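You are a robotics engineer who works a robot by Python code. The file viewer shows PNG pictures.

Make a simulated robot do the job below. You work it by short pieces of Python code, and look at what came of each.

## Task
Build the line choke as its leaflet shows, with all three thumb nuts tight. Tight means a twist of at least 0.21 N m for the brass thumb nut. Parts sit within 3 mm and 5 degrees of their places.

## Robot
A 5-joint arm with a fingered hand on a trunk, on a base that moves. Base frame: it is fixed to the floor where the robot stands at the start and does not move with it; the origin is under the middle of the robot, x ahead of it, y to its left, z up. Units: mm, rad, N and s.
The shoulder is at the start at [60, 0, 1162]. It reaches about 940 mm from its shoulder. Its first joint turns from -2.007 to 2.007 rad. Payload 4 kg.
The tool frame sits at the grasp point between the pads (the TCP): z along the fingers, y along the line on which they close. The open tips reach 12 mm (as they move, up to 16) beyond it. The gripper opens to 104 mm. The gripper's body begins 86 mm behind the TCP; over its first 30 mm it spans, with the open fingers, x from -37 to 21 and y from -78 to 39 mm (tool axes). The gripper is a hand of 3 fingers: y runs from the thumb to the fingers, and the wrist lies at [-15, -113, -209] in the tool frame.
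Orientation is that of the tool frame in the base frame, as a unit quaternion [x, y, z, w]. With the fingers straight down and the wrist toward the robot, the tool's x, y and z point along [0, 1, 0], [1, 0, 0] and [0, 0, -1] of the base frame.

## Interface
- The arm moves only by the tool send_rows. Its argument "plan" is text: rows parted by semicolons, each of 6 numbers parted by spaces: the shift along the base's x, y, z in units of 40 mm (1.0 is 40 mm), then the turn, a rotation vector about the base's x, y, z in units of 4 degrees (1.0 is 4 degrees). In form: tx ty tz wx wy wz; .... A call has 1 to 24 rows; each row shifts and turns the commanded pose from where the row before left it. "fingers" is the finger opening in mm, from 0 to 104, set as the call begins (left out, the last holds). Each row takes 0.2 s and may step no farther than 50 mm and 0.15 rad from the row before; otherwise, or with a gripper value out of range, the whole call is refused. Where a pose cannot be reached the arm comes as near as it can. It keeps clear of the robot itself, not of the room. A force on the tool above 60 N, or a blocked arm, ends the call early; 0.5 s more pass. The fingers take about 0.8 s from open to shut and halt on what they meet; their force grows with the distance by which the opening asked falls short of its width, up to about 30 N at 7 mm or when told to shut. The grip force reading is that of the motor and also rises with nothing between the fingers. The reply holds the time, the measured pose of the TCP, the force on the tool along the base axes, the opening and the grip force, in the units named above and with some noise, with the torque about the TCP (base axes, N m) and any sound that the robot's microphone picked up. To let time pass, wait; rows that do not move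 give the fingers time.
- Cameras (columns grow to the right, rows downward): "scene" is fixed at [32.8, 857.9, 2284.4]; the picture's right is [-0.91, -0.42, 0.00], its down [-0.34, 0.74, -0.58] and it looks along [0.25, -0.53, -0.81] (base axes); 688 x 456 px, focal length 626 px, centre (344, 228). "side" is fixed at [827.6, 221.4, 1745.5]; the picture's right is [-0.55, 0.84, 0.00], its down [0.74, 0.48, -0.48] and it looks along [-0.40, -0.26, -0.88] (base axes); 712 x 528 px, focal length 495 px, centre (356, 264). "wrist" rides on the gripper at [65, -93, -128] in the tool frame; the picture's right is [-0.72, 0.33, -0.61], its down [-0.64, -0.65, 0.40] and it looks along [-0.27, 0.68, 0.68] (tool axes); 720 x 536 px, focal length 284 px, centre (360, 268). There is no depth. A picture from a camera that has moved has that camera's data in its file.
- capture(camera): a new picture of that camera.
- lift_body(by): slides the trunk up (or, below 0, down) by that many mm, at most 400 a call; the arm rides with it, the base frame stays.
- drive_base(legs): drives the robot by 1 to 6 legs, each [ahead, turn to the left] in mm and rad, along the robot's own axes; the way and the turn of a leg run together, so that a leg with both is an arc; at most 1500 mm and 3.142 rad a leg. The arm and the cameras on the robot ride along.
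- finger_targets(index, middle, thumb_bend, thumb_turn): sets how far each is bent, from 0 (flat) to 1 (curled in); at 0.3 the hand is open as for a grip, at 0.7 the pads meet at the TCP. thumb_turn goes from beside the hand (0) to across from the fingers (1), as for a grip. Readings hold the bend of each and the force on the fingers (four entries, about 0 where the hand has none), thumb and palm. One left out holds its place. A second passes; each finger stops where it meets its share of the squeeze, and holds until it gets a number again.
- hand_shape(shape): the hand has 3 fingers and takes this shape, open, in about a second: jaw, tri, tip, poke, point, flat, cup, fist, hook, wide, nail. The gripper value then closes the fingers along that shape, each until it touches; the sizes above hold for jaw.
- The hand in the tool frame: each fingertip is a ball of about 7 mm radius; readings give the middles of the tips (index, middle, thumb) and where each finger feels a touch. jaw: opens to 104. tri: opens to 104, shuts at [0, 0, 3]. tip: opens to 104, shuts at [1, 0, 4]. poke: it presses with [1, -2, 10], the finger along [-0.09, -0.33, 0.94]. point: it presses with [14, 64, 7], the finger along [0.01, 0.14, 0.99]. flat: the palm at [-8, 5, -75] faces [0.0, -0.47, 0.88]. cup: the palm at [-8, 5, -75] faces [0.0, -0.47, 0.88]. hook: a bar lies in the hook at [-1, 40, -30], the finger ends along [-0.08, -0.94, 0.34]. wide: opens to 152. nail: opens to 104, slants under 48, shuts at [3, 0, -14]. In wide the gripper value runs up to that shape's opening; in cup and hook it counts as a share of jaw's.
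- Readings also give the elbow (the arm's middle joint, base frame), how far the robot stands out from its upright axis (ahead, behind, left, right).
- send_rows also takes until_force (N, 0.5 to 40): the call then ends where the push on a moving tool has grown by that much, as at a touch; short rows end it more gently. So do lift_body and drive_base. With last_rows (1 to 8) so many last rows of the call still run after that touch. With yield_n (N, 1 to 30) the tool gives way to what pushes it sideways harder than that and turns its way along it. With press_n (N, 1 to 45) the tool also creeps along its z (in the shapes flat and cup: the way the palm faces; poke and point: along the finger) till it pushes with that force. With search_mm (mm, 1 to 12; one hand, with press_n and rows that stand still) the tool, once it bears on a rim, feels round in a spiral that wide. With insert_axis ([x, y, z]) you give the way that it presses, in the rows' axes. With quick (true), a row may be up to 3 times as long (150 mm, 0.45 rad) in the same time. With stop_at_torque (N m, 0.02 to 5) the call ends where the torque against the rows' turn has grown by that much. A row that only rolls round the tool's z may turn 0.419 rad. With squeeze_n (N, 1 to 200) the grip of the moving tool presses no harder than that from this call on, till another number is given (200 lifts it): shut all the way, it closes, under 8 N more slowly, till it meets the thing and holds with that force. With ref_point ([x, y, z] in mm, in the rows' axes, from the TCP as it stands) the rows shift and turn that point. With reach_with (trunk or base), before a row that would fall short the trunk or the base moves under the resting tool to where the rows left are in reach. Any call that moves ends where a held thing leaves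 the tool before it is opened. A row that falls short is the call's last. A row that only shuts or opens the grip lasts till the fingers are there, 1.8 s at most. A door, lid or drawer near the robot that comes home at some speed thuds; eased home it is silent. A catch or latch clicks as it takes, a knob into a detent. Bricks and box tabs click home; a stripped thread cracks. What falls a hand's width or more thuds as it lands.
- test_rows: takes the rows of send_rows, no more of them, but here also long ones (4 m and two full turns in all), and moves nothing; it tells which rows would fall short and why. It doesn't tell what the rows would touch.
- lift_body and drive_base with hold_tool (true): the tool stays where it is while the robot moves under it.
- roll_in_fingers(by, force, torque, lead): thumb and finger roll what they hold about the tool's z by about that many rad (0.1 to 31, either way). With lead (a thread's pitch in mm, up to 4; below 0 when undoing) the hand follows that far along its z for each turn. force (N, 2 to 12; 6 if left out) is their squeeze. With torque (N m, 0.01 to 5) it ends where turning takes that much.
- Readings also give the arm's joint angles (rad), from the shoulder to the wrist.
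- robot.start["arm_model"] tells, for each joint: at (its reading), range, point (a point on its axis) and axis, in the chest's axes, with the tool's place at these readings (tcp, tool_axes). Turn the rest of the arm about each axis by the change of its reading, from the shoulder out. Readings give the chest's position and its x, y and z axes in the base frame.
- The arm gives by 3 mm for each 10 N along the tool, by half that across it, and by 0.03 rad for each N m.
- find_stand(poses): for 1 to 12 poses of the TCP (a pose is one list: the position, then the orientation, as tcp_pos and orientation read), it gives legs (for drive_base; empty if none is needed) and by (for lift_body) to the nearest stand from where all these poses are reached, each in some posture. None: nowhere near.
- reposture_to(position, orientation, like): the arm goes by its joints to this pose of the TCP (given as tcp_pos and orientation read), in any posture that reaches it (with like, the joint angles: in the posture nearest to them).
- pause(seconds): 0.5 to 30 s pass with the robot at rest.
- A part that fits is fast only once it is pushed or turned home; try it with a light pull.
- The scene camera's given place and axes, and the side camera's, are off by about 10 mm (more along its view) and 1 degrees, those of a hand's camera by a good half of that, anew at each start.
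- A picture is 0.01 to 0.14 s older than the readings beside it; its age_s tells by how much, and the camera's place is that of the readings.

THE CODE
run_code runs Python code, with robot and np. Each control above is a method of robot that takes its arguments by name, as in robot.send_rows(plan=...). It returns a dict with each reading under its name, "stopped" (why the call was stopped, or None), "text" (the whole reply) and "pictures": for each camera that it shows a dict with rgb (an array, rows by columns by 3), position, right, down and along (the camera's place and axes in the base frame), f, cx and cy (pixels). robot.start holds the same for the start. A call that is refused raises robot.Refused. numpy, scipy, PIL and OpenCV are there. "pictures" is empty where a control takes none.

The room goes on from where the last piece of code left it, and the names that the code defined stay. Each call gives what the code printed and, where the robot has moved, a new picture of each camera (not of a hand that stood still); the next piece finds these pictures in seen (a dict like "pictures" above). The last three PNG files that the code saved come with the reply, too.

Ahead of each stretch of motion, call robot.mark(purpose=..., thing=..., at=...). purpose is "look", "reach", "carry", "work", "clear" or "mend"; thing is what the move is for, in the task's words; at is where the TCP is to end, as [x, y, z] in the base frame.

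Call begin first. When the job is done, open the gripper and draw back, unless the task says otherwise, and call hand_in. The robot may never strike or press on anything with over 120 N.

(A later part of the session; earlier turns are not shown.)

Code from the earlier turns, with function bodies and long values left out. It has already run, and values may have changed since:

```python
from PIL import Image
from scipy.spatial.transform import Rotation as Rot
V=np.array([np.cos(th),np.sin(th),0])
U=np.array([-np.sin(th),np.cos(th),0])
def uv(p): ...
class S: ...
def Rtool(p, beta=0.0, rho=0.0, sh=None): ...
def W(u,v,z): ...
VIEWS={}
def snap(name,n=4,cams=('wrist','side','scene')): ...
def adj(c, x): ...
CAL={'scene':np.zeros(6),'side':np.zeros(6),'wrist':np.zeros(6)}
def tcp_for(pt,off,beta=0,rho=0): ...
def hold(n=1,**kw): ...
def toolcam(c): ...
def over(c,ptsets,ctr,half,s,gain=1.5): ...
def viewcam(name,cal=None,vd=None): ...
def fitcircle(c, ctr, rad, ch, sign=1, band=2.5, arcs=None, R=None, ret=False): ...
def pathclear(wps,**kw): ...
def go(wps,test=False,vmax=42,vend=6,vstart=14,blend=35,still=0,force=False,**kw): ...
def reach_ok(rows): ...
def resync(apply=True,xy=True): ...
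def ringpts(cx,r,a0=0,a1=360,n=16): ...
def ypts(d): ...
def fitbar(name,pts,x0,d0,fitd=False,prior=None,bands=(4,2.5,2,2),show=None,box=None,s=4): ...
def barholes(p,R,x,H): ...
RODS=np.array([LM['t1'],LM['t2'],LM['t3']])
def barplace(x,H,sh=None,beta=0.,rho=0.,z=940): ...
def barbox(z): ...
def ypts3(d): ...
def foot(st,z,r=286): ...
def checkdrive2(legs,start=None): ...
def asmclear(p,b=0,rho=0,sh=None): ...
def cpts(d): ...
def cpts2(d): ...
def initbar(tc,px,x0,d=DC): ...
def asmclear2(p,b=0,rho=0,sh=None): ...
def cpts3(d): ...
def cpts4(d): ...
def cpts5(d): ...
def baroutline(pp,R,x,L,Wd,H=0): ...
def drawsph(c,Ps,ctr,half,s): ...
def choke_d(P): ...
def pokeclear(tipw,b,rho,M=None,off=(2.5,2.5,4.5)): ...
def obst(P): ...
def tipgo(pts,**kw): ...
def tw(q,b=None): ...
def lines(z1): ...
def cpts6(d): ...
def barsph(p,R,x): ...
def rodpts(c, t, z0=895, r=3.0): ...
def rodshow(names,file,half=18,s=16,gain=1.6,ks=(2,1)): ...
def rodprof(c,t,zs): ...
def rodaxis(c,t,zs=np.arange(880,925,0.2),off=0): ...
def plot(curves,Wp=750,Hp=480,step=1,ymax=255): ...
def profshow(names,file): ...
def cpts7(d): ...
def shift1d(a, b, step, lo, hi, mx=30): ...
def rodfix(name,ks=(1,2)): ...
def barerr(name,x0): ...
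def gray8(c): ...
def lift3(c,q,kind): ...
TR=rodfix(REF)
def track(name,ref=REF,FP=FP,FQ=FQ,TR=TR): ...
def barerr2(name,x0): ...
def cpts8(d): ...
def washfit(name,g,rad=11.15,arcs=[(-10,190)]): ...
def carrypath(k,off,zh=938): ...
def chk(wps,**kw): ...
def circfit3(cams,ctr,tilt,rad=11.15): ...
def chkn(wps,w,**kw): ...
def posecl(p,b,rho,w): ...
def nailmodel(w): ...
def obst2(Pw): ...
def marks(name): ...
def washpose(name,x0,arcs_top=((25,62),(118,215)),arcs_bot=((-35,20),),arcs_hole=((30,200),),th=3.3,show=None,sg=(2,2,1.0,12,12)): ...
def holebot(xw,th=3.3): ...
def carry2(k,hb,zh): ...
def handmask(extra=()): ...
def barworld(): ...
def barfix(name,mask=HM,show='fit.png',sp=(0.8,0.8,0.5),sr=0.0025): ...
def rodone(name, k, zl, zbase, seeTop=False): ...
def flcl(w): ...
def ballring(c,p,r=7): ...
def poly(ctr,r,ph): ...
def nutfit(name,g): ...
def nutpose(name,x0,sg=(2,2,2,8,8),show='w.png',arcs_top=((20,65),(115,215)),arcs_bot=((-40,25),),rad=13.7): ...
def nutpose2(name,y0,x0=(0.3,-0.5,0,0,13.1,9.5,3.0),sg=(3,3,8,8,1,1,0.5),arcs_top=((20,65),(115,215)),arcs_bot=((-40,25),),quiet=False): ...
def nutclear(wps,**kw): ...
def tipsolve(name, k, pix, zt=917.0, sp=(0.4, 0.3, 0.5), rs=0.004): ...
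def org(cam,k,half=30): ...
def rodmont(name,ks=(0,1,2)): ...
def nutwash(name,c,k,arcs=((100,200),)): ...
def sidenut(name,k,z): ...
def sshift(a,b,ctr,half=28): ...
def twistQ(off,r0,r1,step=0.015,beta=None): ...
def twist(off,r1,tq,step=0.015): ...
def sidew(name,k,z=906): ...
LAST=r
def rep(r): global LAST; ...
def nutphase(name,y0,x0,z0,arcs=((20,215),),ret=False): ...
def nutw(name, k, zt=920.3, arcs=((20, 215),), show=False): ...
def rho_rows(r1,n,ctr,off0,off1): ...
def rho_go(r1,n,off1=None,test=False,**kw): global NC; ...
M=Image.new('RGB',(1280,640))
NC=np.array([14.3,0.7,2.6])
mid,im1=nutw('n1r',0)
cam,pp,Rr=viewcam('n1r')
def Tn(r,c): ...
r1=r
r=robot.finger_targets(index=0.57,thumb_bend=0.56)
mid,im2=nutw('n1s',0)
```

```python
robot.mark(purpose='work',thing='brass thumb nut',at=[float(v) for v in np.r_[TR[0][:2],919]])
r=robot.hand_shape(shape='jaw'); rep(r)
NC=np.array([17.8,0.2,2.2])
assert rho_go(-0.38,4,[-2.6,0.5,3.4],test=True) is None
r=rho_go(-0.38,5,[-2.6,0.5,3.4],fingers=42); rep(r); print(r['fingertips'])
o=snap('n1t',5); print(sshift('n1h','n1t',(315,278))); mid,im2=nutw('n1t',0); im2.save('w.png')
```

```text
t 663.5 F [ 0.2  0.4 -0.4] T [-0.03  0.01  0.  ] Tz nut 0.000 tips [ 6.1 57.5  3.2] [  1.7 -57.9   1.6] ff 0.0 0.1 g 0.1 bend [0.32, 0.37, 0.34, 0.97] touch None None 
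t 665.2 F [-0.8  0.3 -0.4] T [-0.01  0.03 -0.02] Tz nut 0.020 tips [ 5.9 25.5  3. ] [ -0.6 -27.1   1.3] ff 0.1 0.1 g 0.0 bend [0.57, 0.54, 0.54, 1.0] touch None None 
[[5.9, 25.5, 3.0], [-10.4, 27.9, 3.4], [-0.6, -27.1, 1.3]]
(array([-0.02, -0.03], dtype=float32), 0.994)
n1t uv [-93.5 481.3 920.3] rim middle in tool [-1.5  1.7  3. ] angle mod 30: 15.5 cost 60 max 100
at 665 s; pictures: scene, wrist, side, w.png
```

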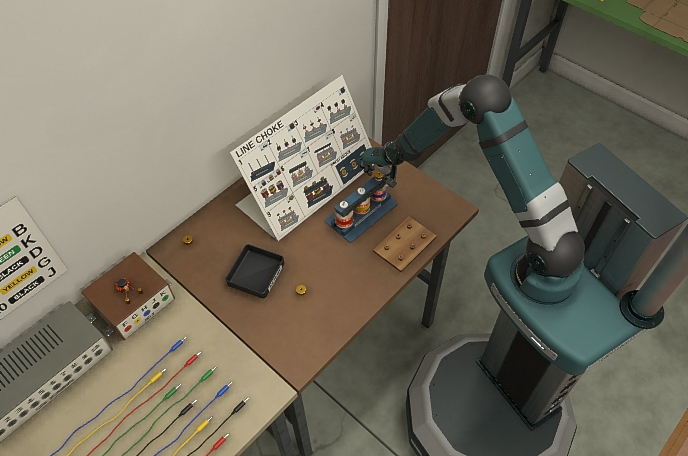

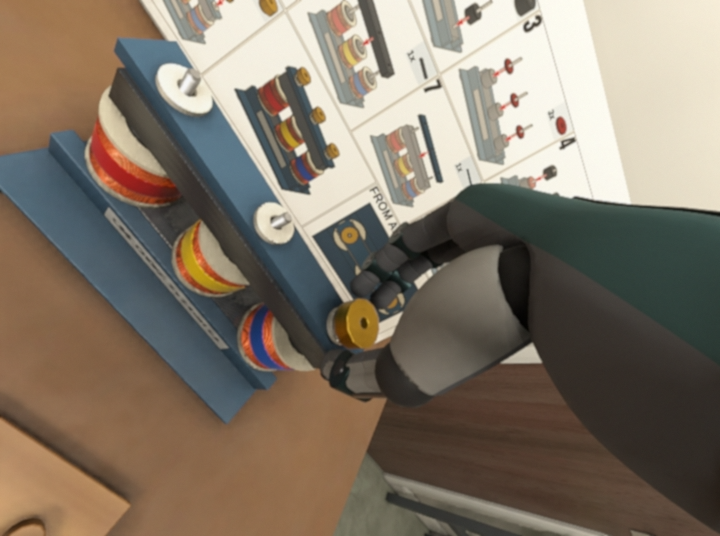

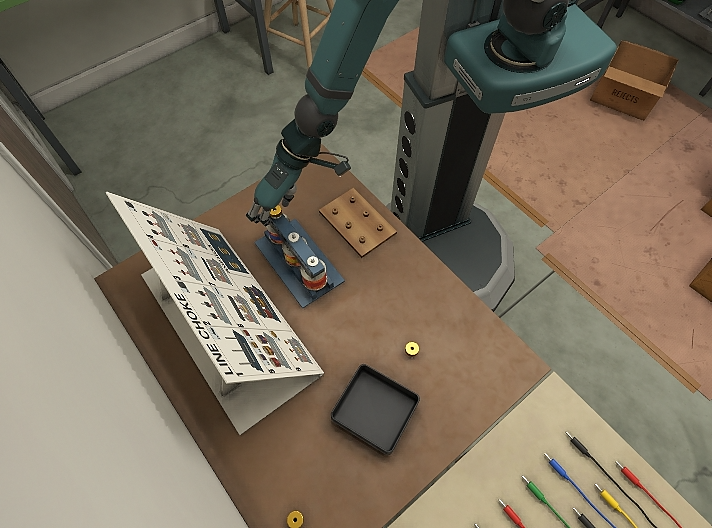

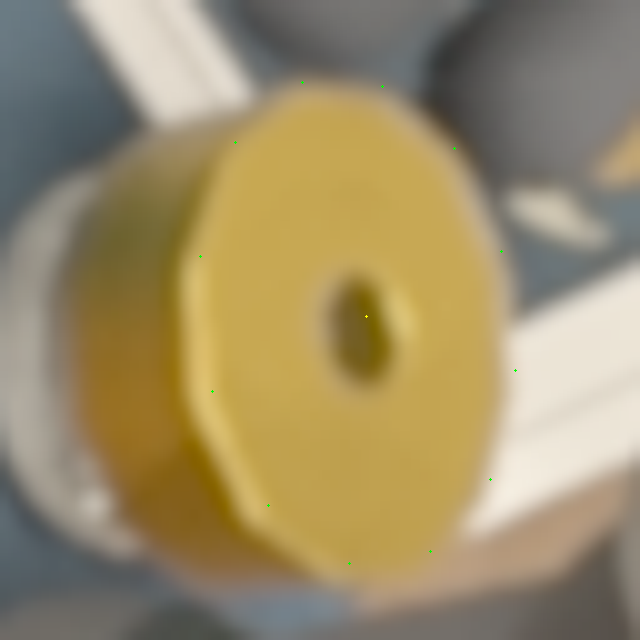

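```python
def rep3(r):
    global LAST; LAST=r
    R=Rot.from_quat(r['orientation']).as_matrix(); F=R.T@np.array(r['ft_force']); T=R.T@np.array(r['ft_torque'])
    print('t',r['time_s'],'F',F.round(1),'T',T.round(2),'about nut %.3f'%Tn(r,NC),'rho',r['joint angles'][6],'tips',r['fingertips'],'ff',r['finger forces'],'g',r['gripper_force'],'w',r['width'],'touch',r.get('touch'),'STOP',r['stopped'],r.get('sound',''))
assert rho_go(0.42,6,test=True) is None
r=robot.send_rows(plan='0 0 0 0 0 0',fingers=0); rep3(r)
if np.linalg.norm(r['ft_force'])<8:
    r=rho_go(0.42,4,quick=True,stop_at_torque=0.24); r1=r; rep3(r)
r=robot.send_rows(plan='0 0 0 0 0 0',fingers=42); rep3(r)
print(r1['text']); resync()
o=snap('n1u',5); print(sshift('n1h','n1u',(315,278))); mid,im2=nutw('n1u',0); im2.save('w.png')
```

```text
t 666.7 F [ 2.  -0.   0.6] T [-0.03  0.02  0.01] about nut -0.001 rho -0.384 tips [[5.5, 17.6, 3.5], [-11.5, 16.0, 3.1], [0.9, -18.6, 1.9]] ff [9.9, 4.4, 0.0, 0.0, 14.0, 0.0] g 20.9 w 23.2 touch [[4.7, 13.3, 3.9], [-8.4, 12.2, 2.9], [-0.2, -14.7, 2.5]] STOP None 
t 668.0 F [ 1.7 -4.3  0.2] T [ 0.03 -0.1  -0.19] about nut 0.207 rho 0.415 tips [[9.4, 12.0, 3.2], [-10.3, 16.7, 2.8], [-7.7, -17.3, 2.8]] ff [16.1, 11.0, 0.0, 0.0, 28.0, 0.0] g 30.1 w 17.5 touch [[6.4, 10.1, 3.3], [-9.3, 12.7, 3.8], [-5.4, -12.5, 1.4]] STOP None 
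t 669.7 F [-0.3  1.3 -0.1] T [ 0.02 -0.   -0.02] about nut 0.018 rho 0.415 tips [[6.4, 28.4, 4.0], [-11.4, 28.5, 3.8], [-1.2, -29.5, 3.0]] ff [0.0, 0.1, 0.0, 0.1, 0.0, 0.1] g 0.1 w 43.2 touch None STOP None 
time_s: 668.0
tcp_pos: [429.7, -235.7, 918.9]
orientation: [0.933, 0.338, 0.11, -0.06]
ft_force: [-1.5, 4.4, 0.4]
ft_torque: [-0.07, 0.06, 0.2]
width: 17.5
gripper_force: 30.1
shape: jaw
bend: [0.67, 0.63, 0.62, 1.0]
finger forces: [16.1, 11.0, 0.0, 0.0, 28.0, 0.0]
fingertips: [[9.4, 12.0, 3.2], [-10.3, 16.7, 2.8], [-7.7, -17.3, 2.8]]
touch: [[6.4, 10.1, 3.3], [-9.3, 12.7, 3.8], [-5.4, -12.5, 1.4]]
joint angles: [1.525, 0.742, 0.0, 1.955, 0.0, -0.206, 0.415]
elbow: [151.2, -100.3, 1425.1]
joints allow a turn about the tool's z of: [0.0, 0.0]
trunk travel left (down, up): [-714.0, 276.0]
robot x, y, heading: [-101.3, -14.3, 0.983]
stands out: [286.0, 286.0, 326.0, 615.0]
chest position: [-101.9, -18.6, 1201.6]
chest axes: [[0.5542, 0.8324, 0.0], [-0.8324, 0.5542, -0.0003], [-0.0003, 0.0002, 1.0]]
stops so far: 1
cmd offset [-0.1   0.13 -0.16]
(array([-0.  , -0.04], dtype=float32), 0.994)
n1u uv [-93.7 481.1 920.3] rim middle in tool [-3.2  0.8  2.7] angle mod 30: 20.1 cost 70 max 120
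at 670 s; pictures: scene, wrist, side, w.png
```

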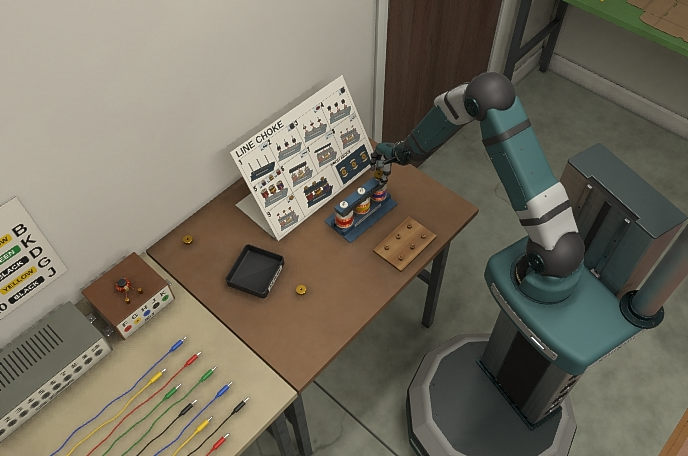

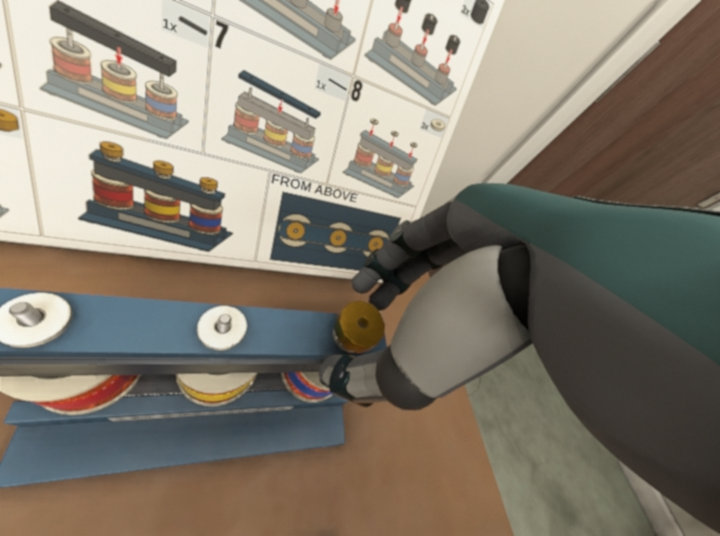

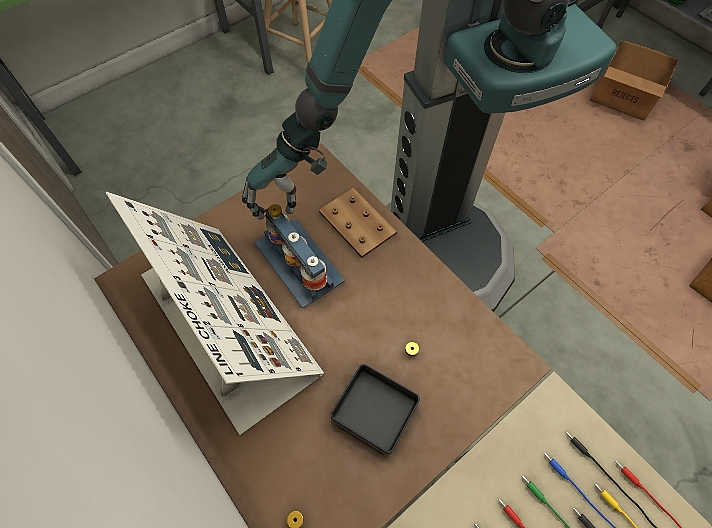

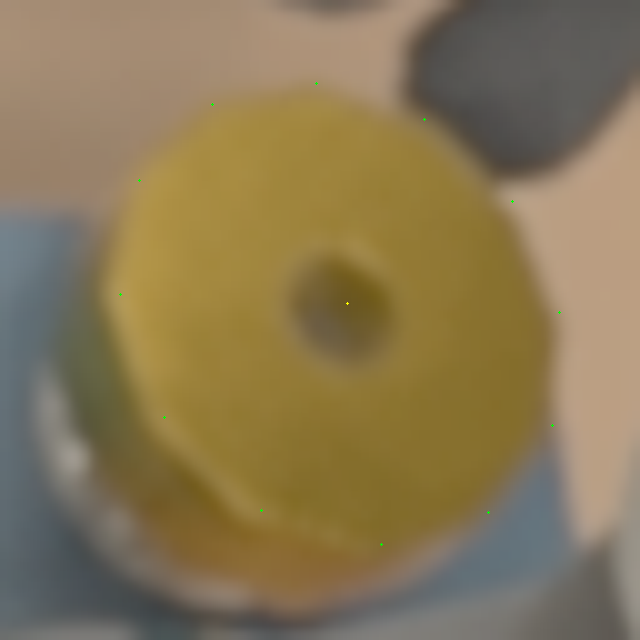

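```python
def still(n=3):
    Ts=[];Fs=[]
    for i in range(n):
        r=robot.send_rows(plan='0 0 0 0 0 0'); Ts.append(Tn(r,NC)); Fs.append(Rot.from_quat(r['orientation']).as_matrix().T@np.array(r['ft_force']))
    rep3(r); print('   torques',np.round(Ts,3),'F',np.mean(Fs,0).round(1)); return np.mean(Ts),np.mean(Fs,0)
NC=np.array([-3.0,0.8,2.8])
robot.mark(purpose='work',thing='brass thumb nut',at=[float(v) for v in S.p])
r=rho_go(-0.42,6,[-2.8,0.8,3.0]); rep3(r)
r=robot.send_rows(plan='0 0 0 0 0 0',fingers=0); rep3(r)
r=rho_go(0.18,5,[-2.8,3.3,3.0],stop_at_torque=0.33); NCc=NC.copy(); NC=np.array([-2.8,1.8,3.0]); rep3(r)
T,F=still(2); NC=NCc
if abs(F[0])>7 or abs(F[1])>8:
    r=robot.send_rows(plan='0 0 0 0 0 0',fingers=42); rep3(r)
print(r['tcp_pos'],S.p)
```

```text
t 671.5 F [ 0.1 -0.  -0.2] T [ 0.01 -0.02  0.02] about nut -0.020 rho -0.429 tips [[6.4, 28.4, 4.0], [-11.4, 28.5, 3.8], [-0.1, -29.4, 3.1]] ff [0.0, 0.0, 0.0, 0.1, 0.0, 0.0] g 0.1 w 43.3 touch None STOP None 
t 673.0 F [ 0.5 -2.   0.2] T [-0.04  0.02 -0.05] about nut 0.067 rho -0.428 tips [[5.8, 17.3, 3.1], [-11.4, 15.1, 2.8], [0.5, -18.4, 2.8]] ff [12.6, 7.1, 0.0, 0.0, 21.0, 0.0] g 24.1 w 21.5 touch [[4.9, 13.1, 4.6], [-9.2, 10.5, 3.3], [-0.5, -13.0, 2.4]] STOP None 
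t 674.5 F [-4.   1.3  1.7] T [ 0.01 -0.03 -0.21] about nut 0.214 rho 0.169 tips [[6.4, 16.0, 2.6], [-12.4, 15.6, 3.6], [-8.3, -16.6, 2.5]] ff [19.1, 11.8, 0.0, 0.0, 29.1, 0.0] g 30.0 w 16.4 touch [[4.4, 11.4, 3.1], [-8.8, 11.1, 3.8], [-6.5, -12.7, 2.3]] STOP None 
t 675.9 F [ 2.  11.1  2.9] T [ 0.01 -0.01 -0.09] about nut 0.059 rho 0.175 tips [[4.7, 7.4, 1.4], [-12.3, 6.9, 2.9], [13.8, 8.2, -5.5]] ff [0.0, 7.8, 0.0, 0.1, 0.0, 0.1] g 30.0 w 7.1 touch [None, [-10.1, 3.2, 3.3], None] STOP stopped in row 1: the held thing left the tool; the commanded pose is now the measured one 
   torques [0.27 0.06] F [-1.2  5.6  1.8]
[428.1, -235.4, 918.8] [ 427.05 -234.8   919.2 ]
at 676 s; pictures: scene, wrist, side
```

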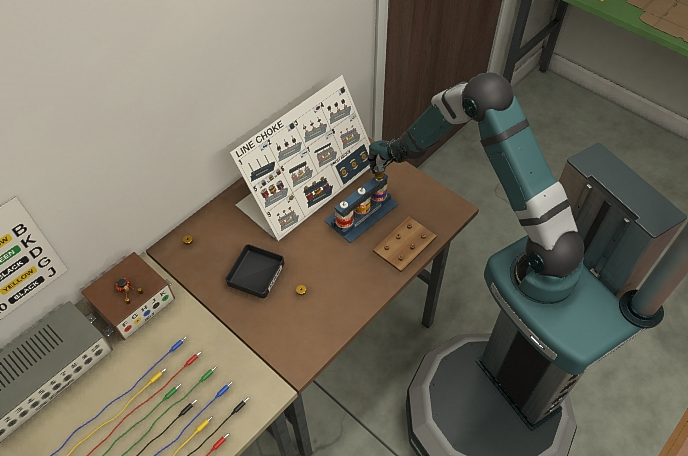

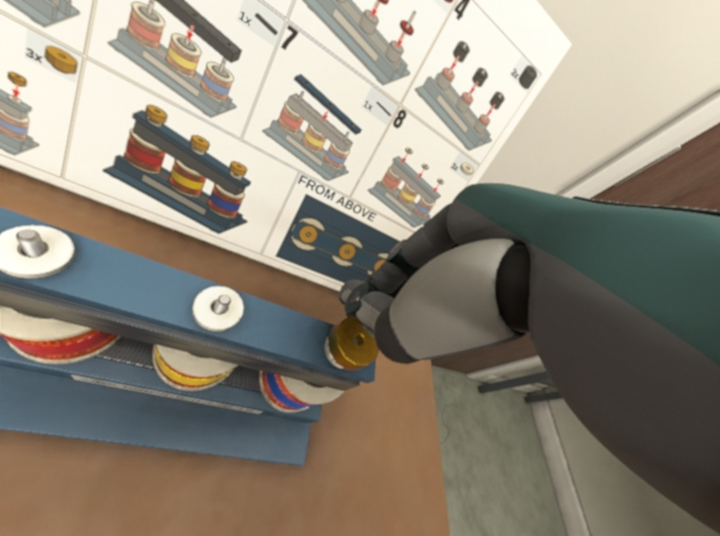

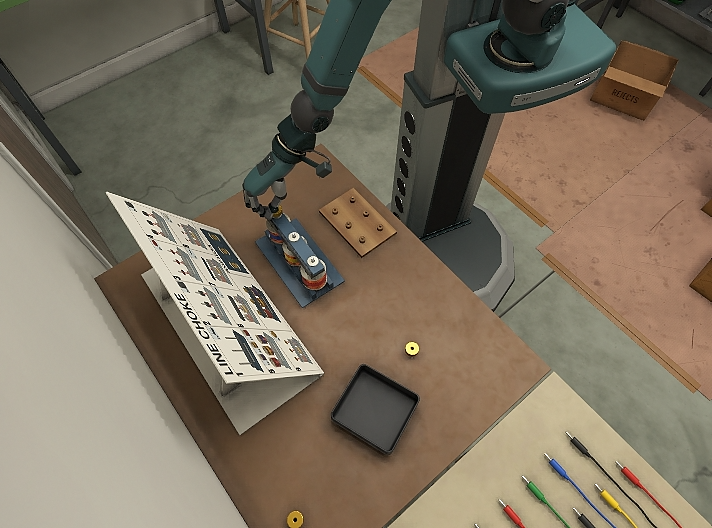

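```python
o=snap('n1v',4); print(sshift('n1h','n1v',(315,278)),sshift('n1h','n1v',(268,248),12),sshift('n1h','n1v',(325,292),12))
sd=adj(o['side'],CAL['side']); sb=adj(VIEWS['n1u']['side'],CAL['side'])
M=Image.new('RGB',(1800,900)); M.paste(over(sb,[],np.r_[TR[1][:2],870],64,7,1.3),(0,0)); M.paste(over(sd,[],np.r_[TR[1][:2],870],64,7,1.3),(900,0)); M.save('a.png')
for k in (1,2): print(k,[sidew(n,k) for n in ('n1u','n1v')])
over(toolcam(o['wrist']),[],np.array([0,0,2.]),60,7,1.8).save('w.png')
```

```text
(array([-0.02, -0.22], dtype=float32), 0.983) (array([ 0.17, -0.7 ], dtype=float32), 0.91) (array([-0.23, -0.22], dtype=float32), 0.948)
1 [(array([-22.33, 484.06, 906.  ]), np.float64(10.953152233221969)), (array([-22.6 , 483.09, 906.  ]), np.float64(10.985810467553923))]
2 [(array([ 47.06, 487.22, 906.  ]), np.float64(11.067590965823232)), (array([ 47.09, 486.8 , 906.  ]), np.float64(11.162379573915024))]
at 676 s; pictures: a.png, w.png
```

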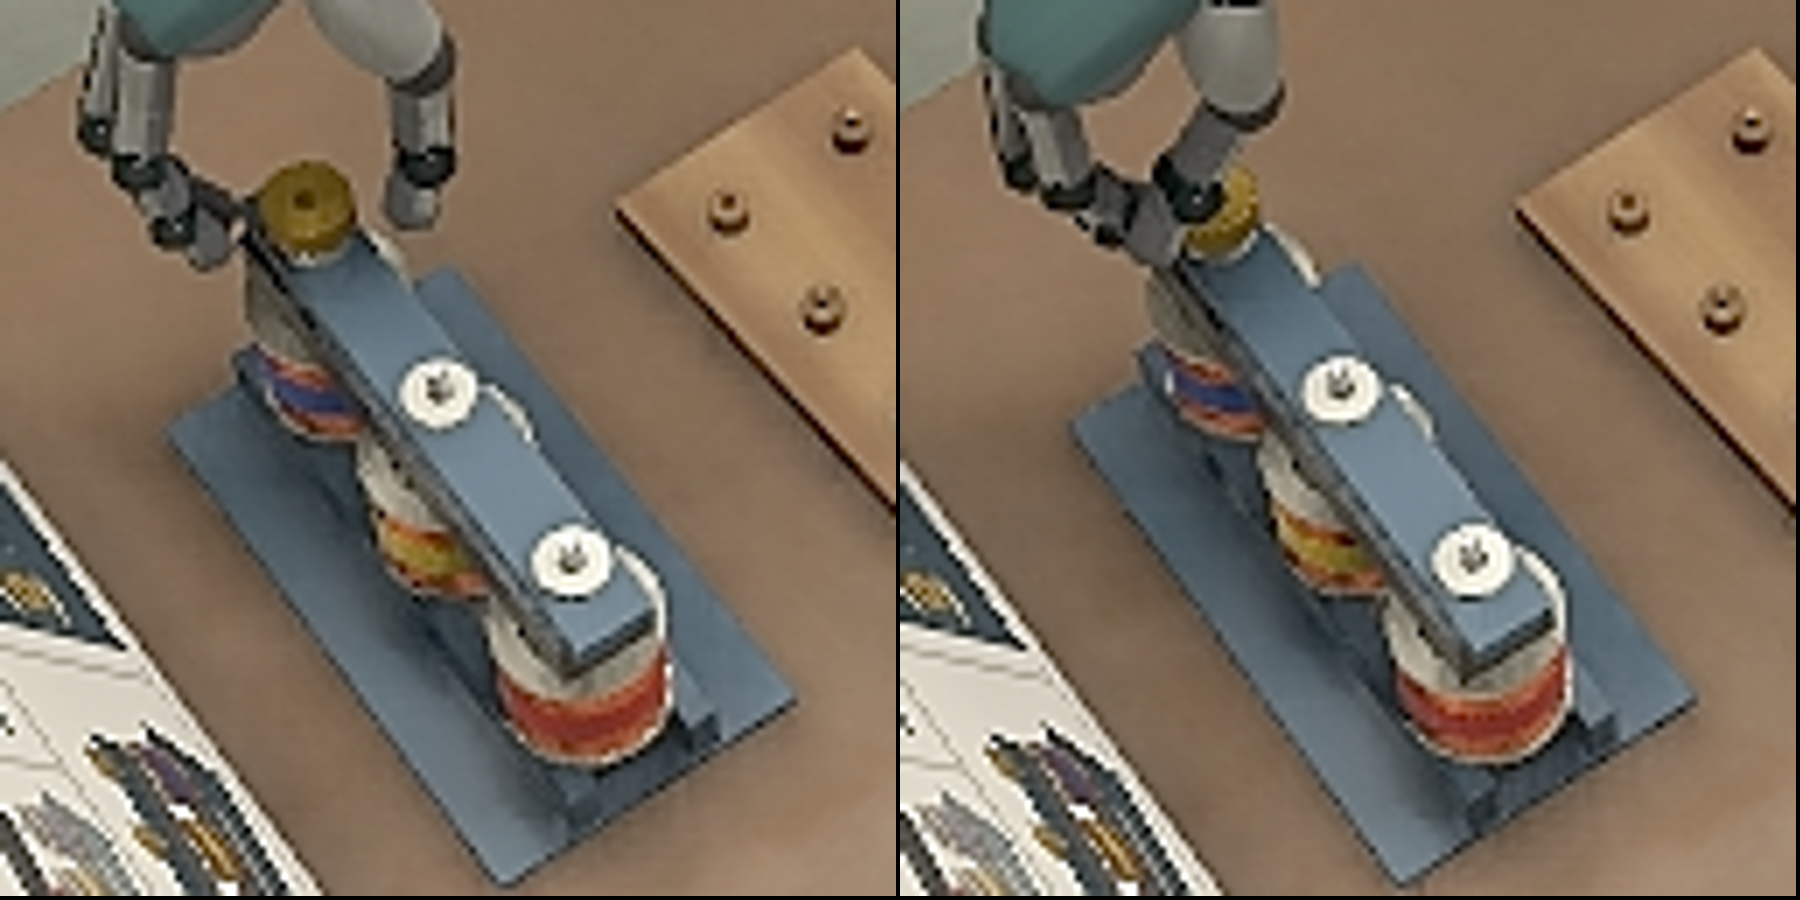

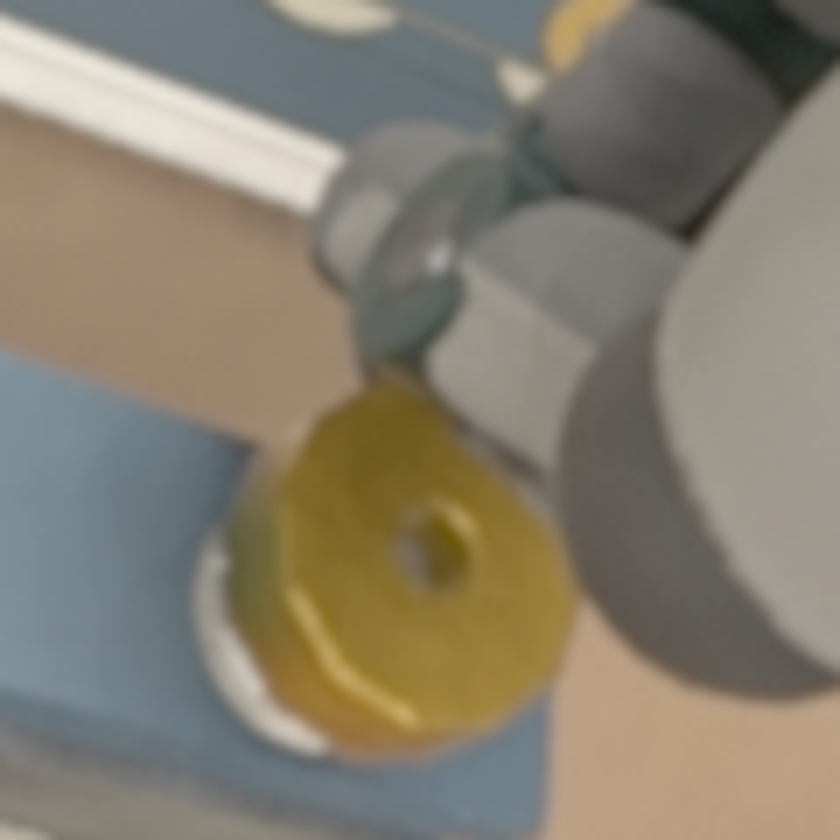

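```python
S.rho=0.178; S.R=Rtool(S.p,0,S.rho); resync(); S.R=Rtool(S.p,0,S.rho); print(S.p, Rot.from_matrix(S.R).as_quat(), LAST['orientation'])
mid,im=nutw('n1v',0,arcs=((-90,60),(150,200))); im.save('w.png')
d=S.R[:,1]*[1,1,0]
robot.mark(purpose='mend',thing='brass thumb nut',at=[float(v) for v in S.p+[0,0,22]])
r=go([(*(S.p+3*d+[0,0,8]),0,0.17),(*(S.p+3*d+[0,0,24]),0,0.1)],vmax=9,vstart=5,vend=5,blend=4); rep3(r)
r=robot.send_rows(plan='0 0 0 0 0 0',fingers=42); rep3(r)
o=snap('n1w',6); mid,im=nutw('n1w',0); im.save('w2.png')
for k in (1,2): print(k,[sidew(n,k) for n in ('n1u','n1w')])
```

```text
cmd offset [ 4.16 -3.32  0.79]
[ 431.21 -238.11  919.99] [ 0.9   0.43  0.05 -0.03] [0.899, 0.436, 0.048, -0.021]
n1v uv [-89.9 484.4 920.3] rim middle in tool [ 1.8 -2.3  4.5] angle mod 30: 2.4 cost 58 max 72
t 677.6 tcp [434.7, -238.4, 944.3] cmd [ 433.6 -240.   944. ] F [-1.0, 0.3, -0.6] T [-0.02, -0.01, 0.0] w 0.0 g 29.9 [0.0, 0.1, 0.0, 0.0, 0.0, 0.0]
   > stops so far: 1
t 677.6 F [-0.4 -1.   0.6] T [-0.02 -0.01 -0.  ] about nut 0.004 rho 0.096 tips [[5.5, 3.9, 2.3], [-9.7, -7.7, -1.8], [15.5, 9.0, -5.0]] ff [0.0, 0.1, 0.0, 0.0, 0.0, 0.0] g 29.9 w 0.0 touch None STOP None 
t 678.8 F [-0.9  0.2 -1.1] T [-0.    0.05 -0.03] about nut 0.033 rho 0.096 tips [[5.9, 28.0, 3.9], [-10.9, 27.7, 4.2], [-0.4, -29.4, 2.6]] ff [0.1, 0.0, 0.1, 0.0, 0.0, 0.1] g 0.0 w 40.5 touch None STOP None 
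n1w uv [-94.8 478.3 920.3] rim middle in tool [-5.9 -7.8 28.1] angle mod 30: 21.1 cost 65 max 107
1 [(array([-22.33, 484.06, 906.  ]), np.float64(10.953152233221969)), (array([-22.58, 483.07, 906.  ]), np.float64(10.98519742420492))]
2 [(array([ 47.06, 487.22, 906.  ]), np.float64(11.067590965823232)), (array([ 47.09, 486.78, 906.  ]), np.float64(11.158589819400625))]
at 679 s; pictures: scene, wrist, side, w.png, w2.png
```

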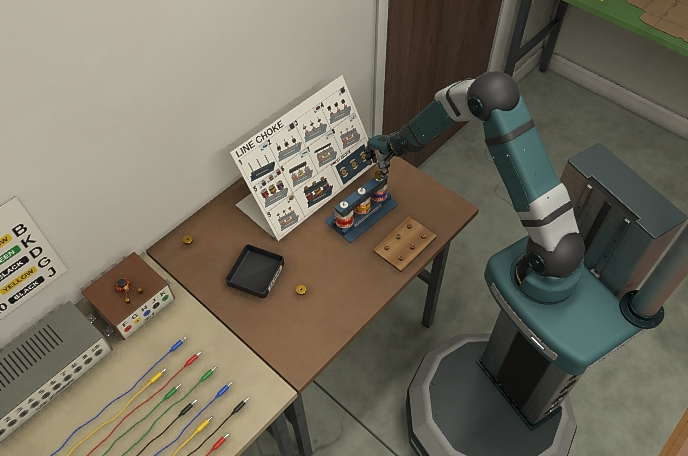

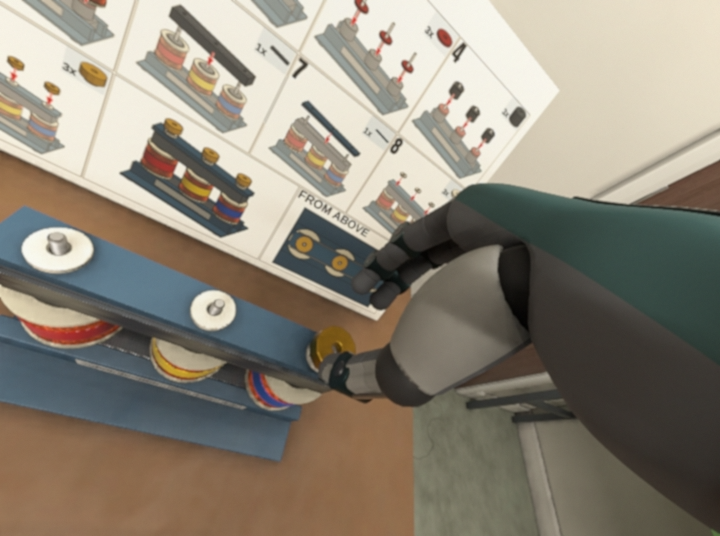

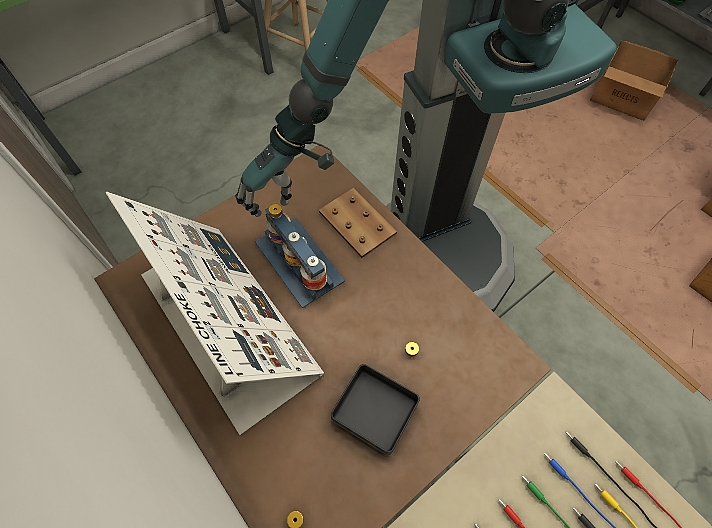

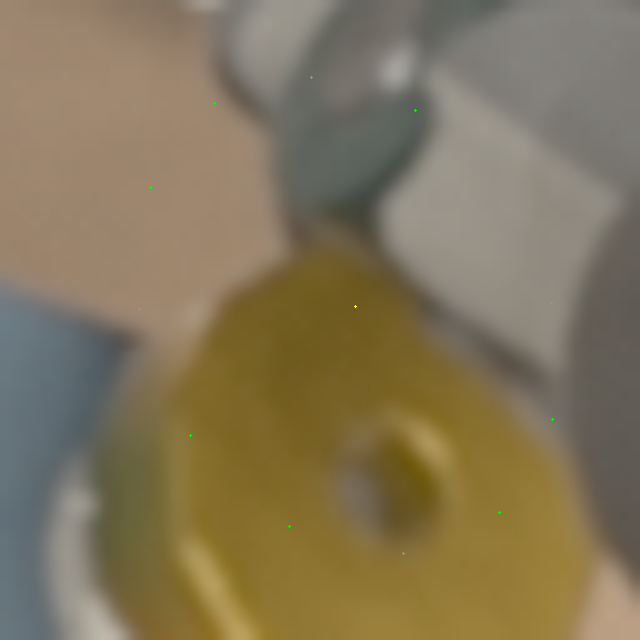

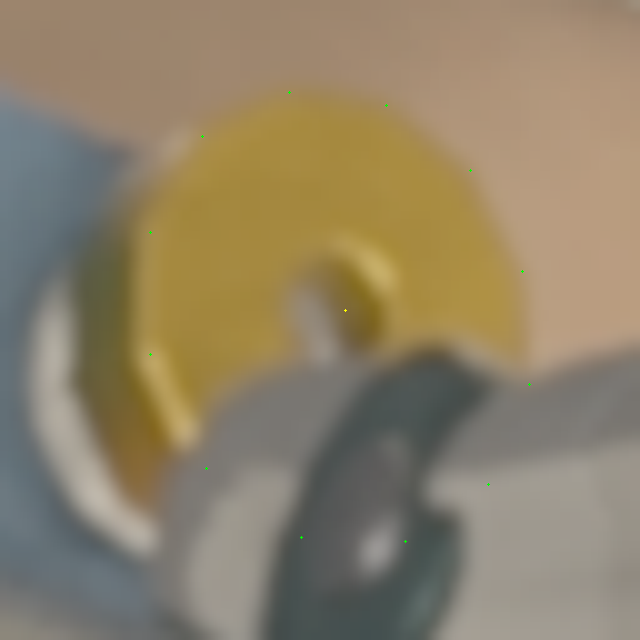

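```python
for k,d in enumerate([(-0.9,-1.5),(-0.7,-0.9),(-0.5,-0.4)]):
    RODS[k]+=d[0]*U+d[1]*V; TR[k]+=d[0]*U+d[1]*V
sd=adj(VIEWS['n1w']['side'],CAL['side']); ctr,rr,e=fitcircle(sd,W(286,426,814.5),3.1,(0.5,0.5,0),sign=-1,band=2.5); print(uv(ctr),rr)
N2=W(286,426,814.5); ph=tcp_for(np.r_[N2[:2],845],[0.3,-0.3,0])
wps=[(*W(-20,478,955),0,0),(*W(150,455,950),0,0),(ph[0],ph[1],880,0,0),(*ph,0,0)]
print(nutclear(wps,blend=50)); pathclear(wps,blend=50); go(wps,test=True,blend=50)
robot.mark(purpose='reach',thing='brass thumb nut',at=[float(v) for v in np.r_[ph[:2],813]])
r=robot.hand_shape(shape='tip')
r=go(wps,blend=50,fingers=42,squeeze_n=7,vmax=38)
o=snap('n2a',5); off=nutfit('n2a',N2); print(r['fingertips'])
cam=viewcam('n2a')[0]; over(cam,[N2[None]],N2,40,9,1.4).save('w.png')
```

```text
[286.15 426.22 814.5 ] 3.05230549144926
[((9.0, 945), 'rod'), ((29.6, 945), 'yoke'), ((52.6, 945), 'coil'), ((96.6, 945), 'rail'), ((99, 0), 'leaf')]
9.0
min ((117.5, 'fing-leaf'), [-89.0, 486.0, 945.0], 457) D 432 482
14 rows ok
t 683.2 tcp [493.6, 141.9, 846.2] cmd [494.1 139.3 845. ] F [0.5, -0.4, -0.3] T [-0.03, 0.02, 0.01] w 41.7 g 0.0 [0.0, 0.0, 0.0, 0.0, 0.0, 0.1]
   > stops so far: 1
n2a hole [284.66 425.38 814.5 ] 2.8 rim [284.67 425.16 814.5 ] 13.57 0.1 tool [-1.84 -1.63 31.64] pp [287.01 425.74 846.15]
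[[-0.2, 28.4, 4.1], [-9.0, -3.2, -47.1], [0.4, -28.5, 2.8]]
at 683 s; pictures: scene, wrist, side, w.png
```

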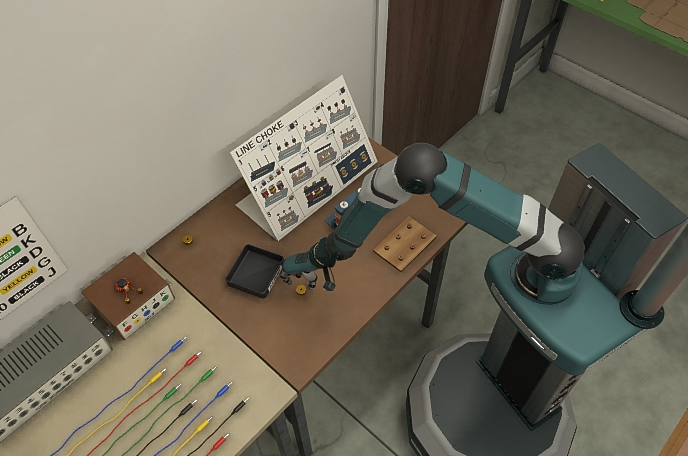

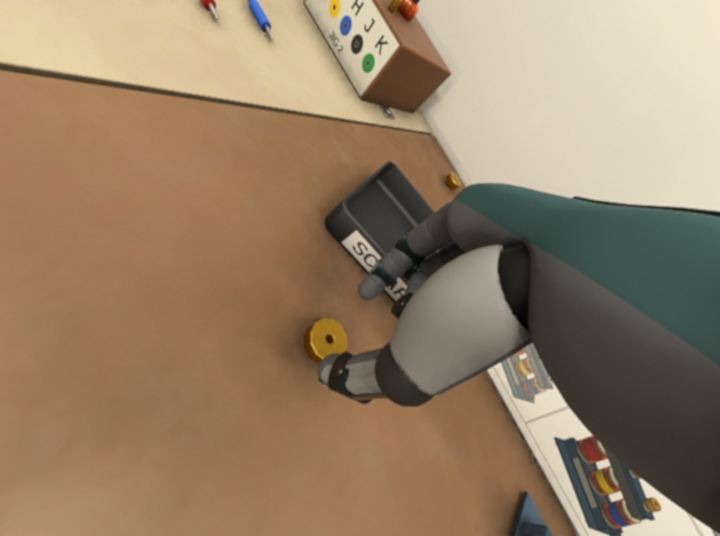

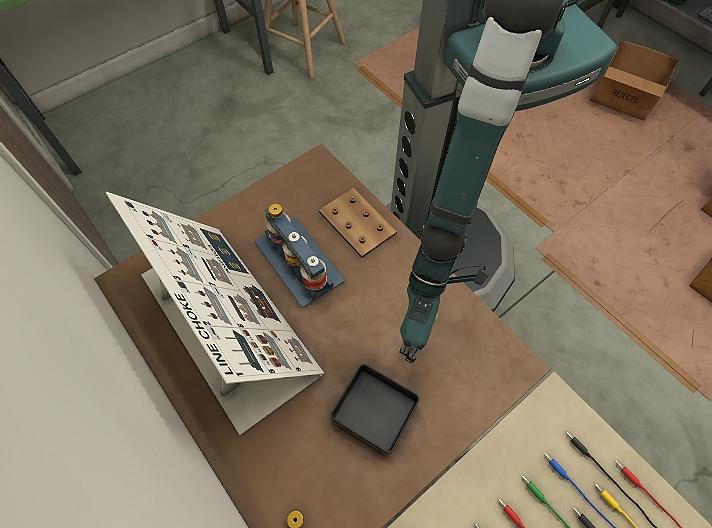

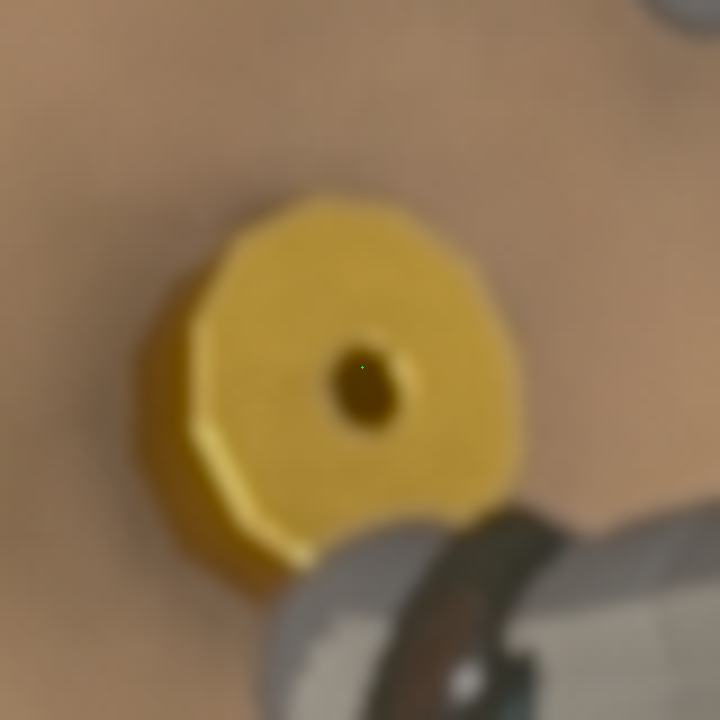

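```python
p=S.p+S.R@np.array([-1.5,-0.9,0]); p[2]=812.7
r=go([(p[0],p[1],828,0,0),(*p,0,0)],vmax=14,vstart=8,vend=4,blend=6,fingers=38)
r=hold(1,fingers=0,squeeze_n=7); print(r['fingertips'])
robot.mark(purpose='carry',thing='brass thumb nut',at=[float(v) for v in np.r_[TR[1][:2],924]])
r=go([(p[0],p[1],830,0,0)],vmax=8,vstart=5,vend=5); print(r['fingertips'])
o=snap('n2b',5); c,Rn,im=nutpose2('n2b',np.mean([r['fingertips'][0][1],r['fingertips'][2][1]]),x0=(0.3,-1.5,0,0,13.4,9.5,2.8),sg=(3,3,8,8,0.1,0.3,0.2)); im.save('w.png')
```

```text
t 684.5 tcp [492.6, 139.5, 812.3] cmd [493.5 137.6 812.7] F [0.4, -0.4, 0.3] T [0.0, 0.0, -0.01] w 38.9 g 0.1 [0.0, 0.1, 0.0, 0.0, 0.3, 0.0]
   > touch: [-, -, [3.8, -30.6, 12.2]]
   > stops so far: 1
t 685.4 tcp [492.1, 139.1, 813.2] cmd [493.5 137.6 812.7] F [-0.1, 0.2, 1.6] T [0.0, 0.02, -0.02] w 21.9 g 6.2 [2.8, 0.1, 0.1, 0.1, 1.5, 0.1]
   > mean force: [0.39, -0.04, 0.68]
   > touch: [[1.3, 16.5, 8.6], -, [-0.7, -13.3, 3.4]]
   > stops so far: 1
[[0.7, 18.8, 5.0], [-9.0, -3.2, -47.1], [-0.6, -20.0, 3.4]]
t 686.5 tcp [492.5, 138.1, 829.5] cmd [493.5 137.6 830. ] F [0.2, 0.5, -1.1] T [0.02, -0.01, -0.02] w 21.9 g 7.2 [6.2, 0.0, 0.1, 0.1, 6.2, 0.1]
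   > touch: [[0.6, 13.8, 3.8], -, [0.0, -13.4, 3.0]]
   > stops so far: 1
[[-0.5, 17.9, 4.0], [-7.4, -4.2, -55.0], [0.2, -18.9, 3.1]]
n2b nut x,z,tiltx,tilty,rad,h,rh [ 0.74 -2.4   1.87 -1.97 13.22  8.82  2.81] sd [0.09 0.09 0.69 0.53 0.07 0.19 0.07] med 0.26
at 686 s; pictures: scene, wrist, side, w.png
```

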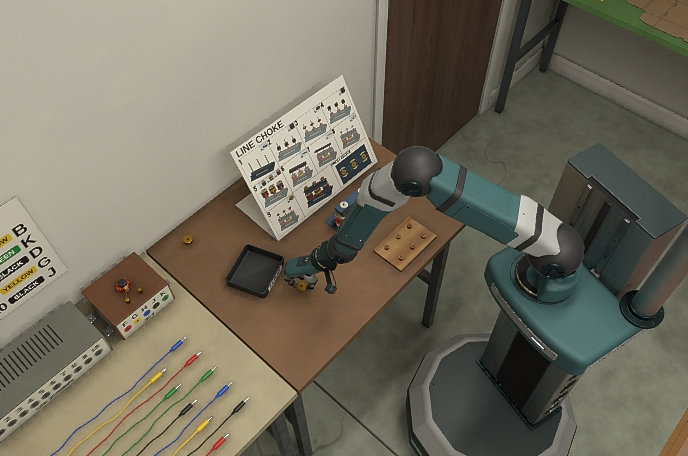

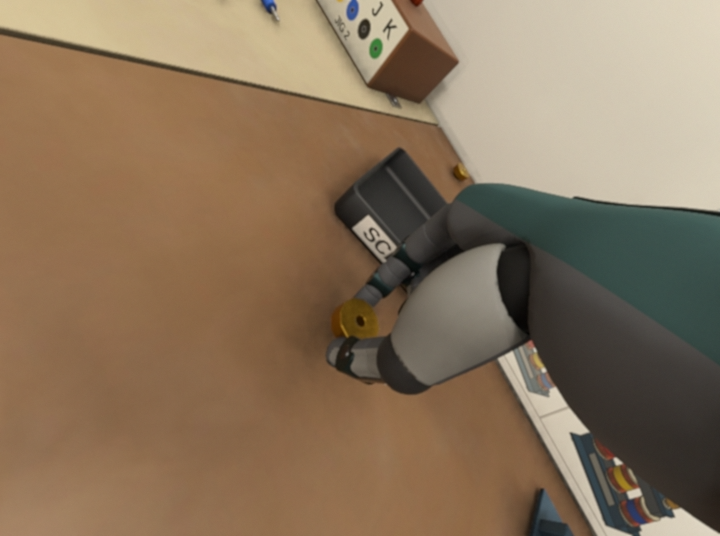

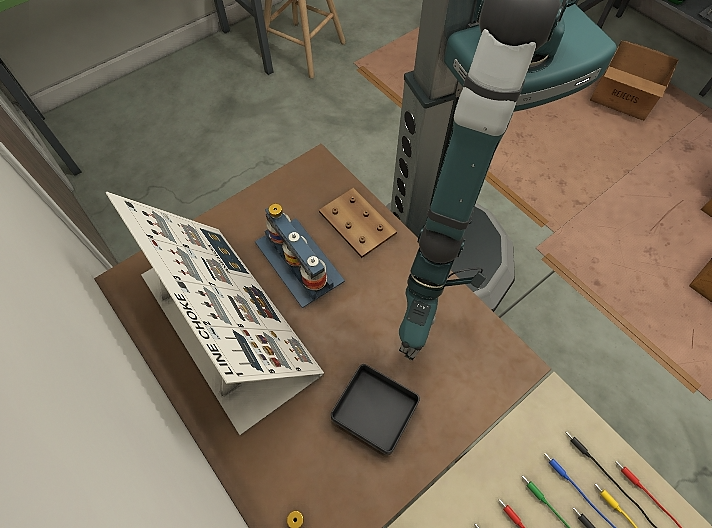

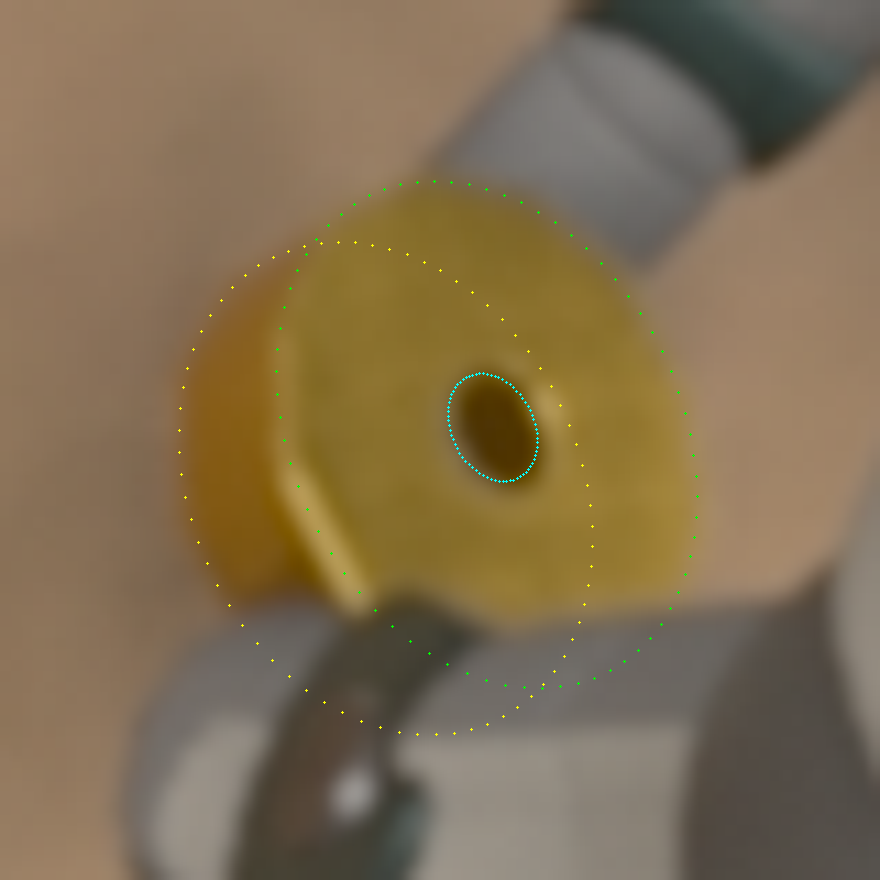

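```python
HB=np.array([0.35,0.1,13.0])
pt=tcp_for(np.r_[TR[1][:2],945],np.r_[HB[:2],0]); s0=S.p.copy()
wps=[(*(0.93*s0[:2]+0.07*pt[:2]),890,0,0),(*(0.5*s0[:2]+0.5*pt[:2]),950,0,0),(*pt,0,0)]
assert nutclear(wps)>5; pathclear(wps)
r=go(wps,vmax=36,vstart=10); print(r['fingertips'])
o=snap('n2c',6); c,Rn,im=nutpose2('n2c',0.0,x0=(0.3,-1.5,0,0,13.4,9.5,2.8),sg=(3,3,8,8,0.1,0.3,0.2)); im.save('w.png')
cam=rodmont('n2c')
```

```text
[((9.0, 945), 'rod'), ((30.0, 945), 'yoke'), ((53.0, 945), 'coil'), ((97.0, 945), 'rail'), ((99, 0), 'leaf')]
min ((122.5, 'fing-leaf'), [-24.0, 482.0, 945.0], 447) D 431 484
t 689.5 tcp [451.5, -171.2, 947.2] cmd [ 451.1 -172.3  945. ] F [0.3, 0.0, 0.1] T [-0.02, -0.02, 0.02] w 21.7 g 6.9 [6.2, 0.1, 0.1, 0.1, 6.2, 0.1]
   > touch: [[1.0, 14.5, 3.7], -, [0.7, -12.8, 3.0]]
   > stops so far: 1
[[-0.5, 17.9, 4.0], [-8.1, -3.3, -58.6], [0.2, -18.9, 3.1]]
n2c nut x,z,tiltx,tilty,rad,h,rh [ 0.01 -2.02 -0.51 -1.58 13.32  9.8   2.82] sd [0.07 0.08 0.67 0.52 0.06 0.18 0.05] med 0.23
[ 451.04 -171.39  946.22] [ 451.12 -172.28  945.  ]
at 690 s; pictures: scene, wrist, side, w.png, a.png
```

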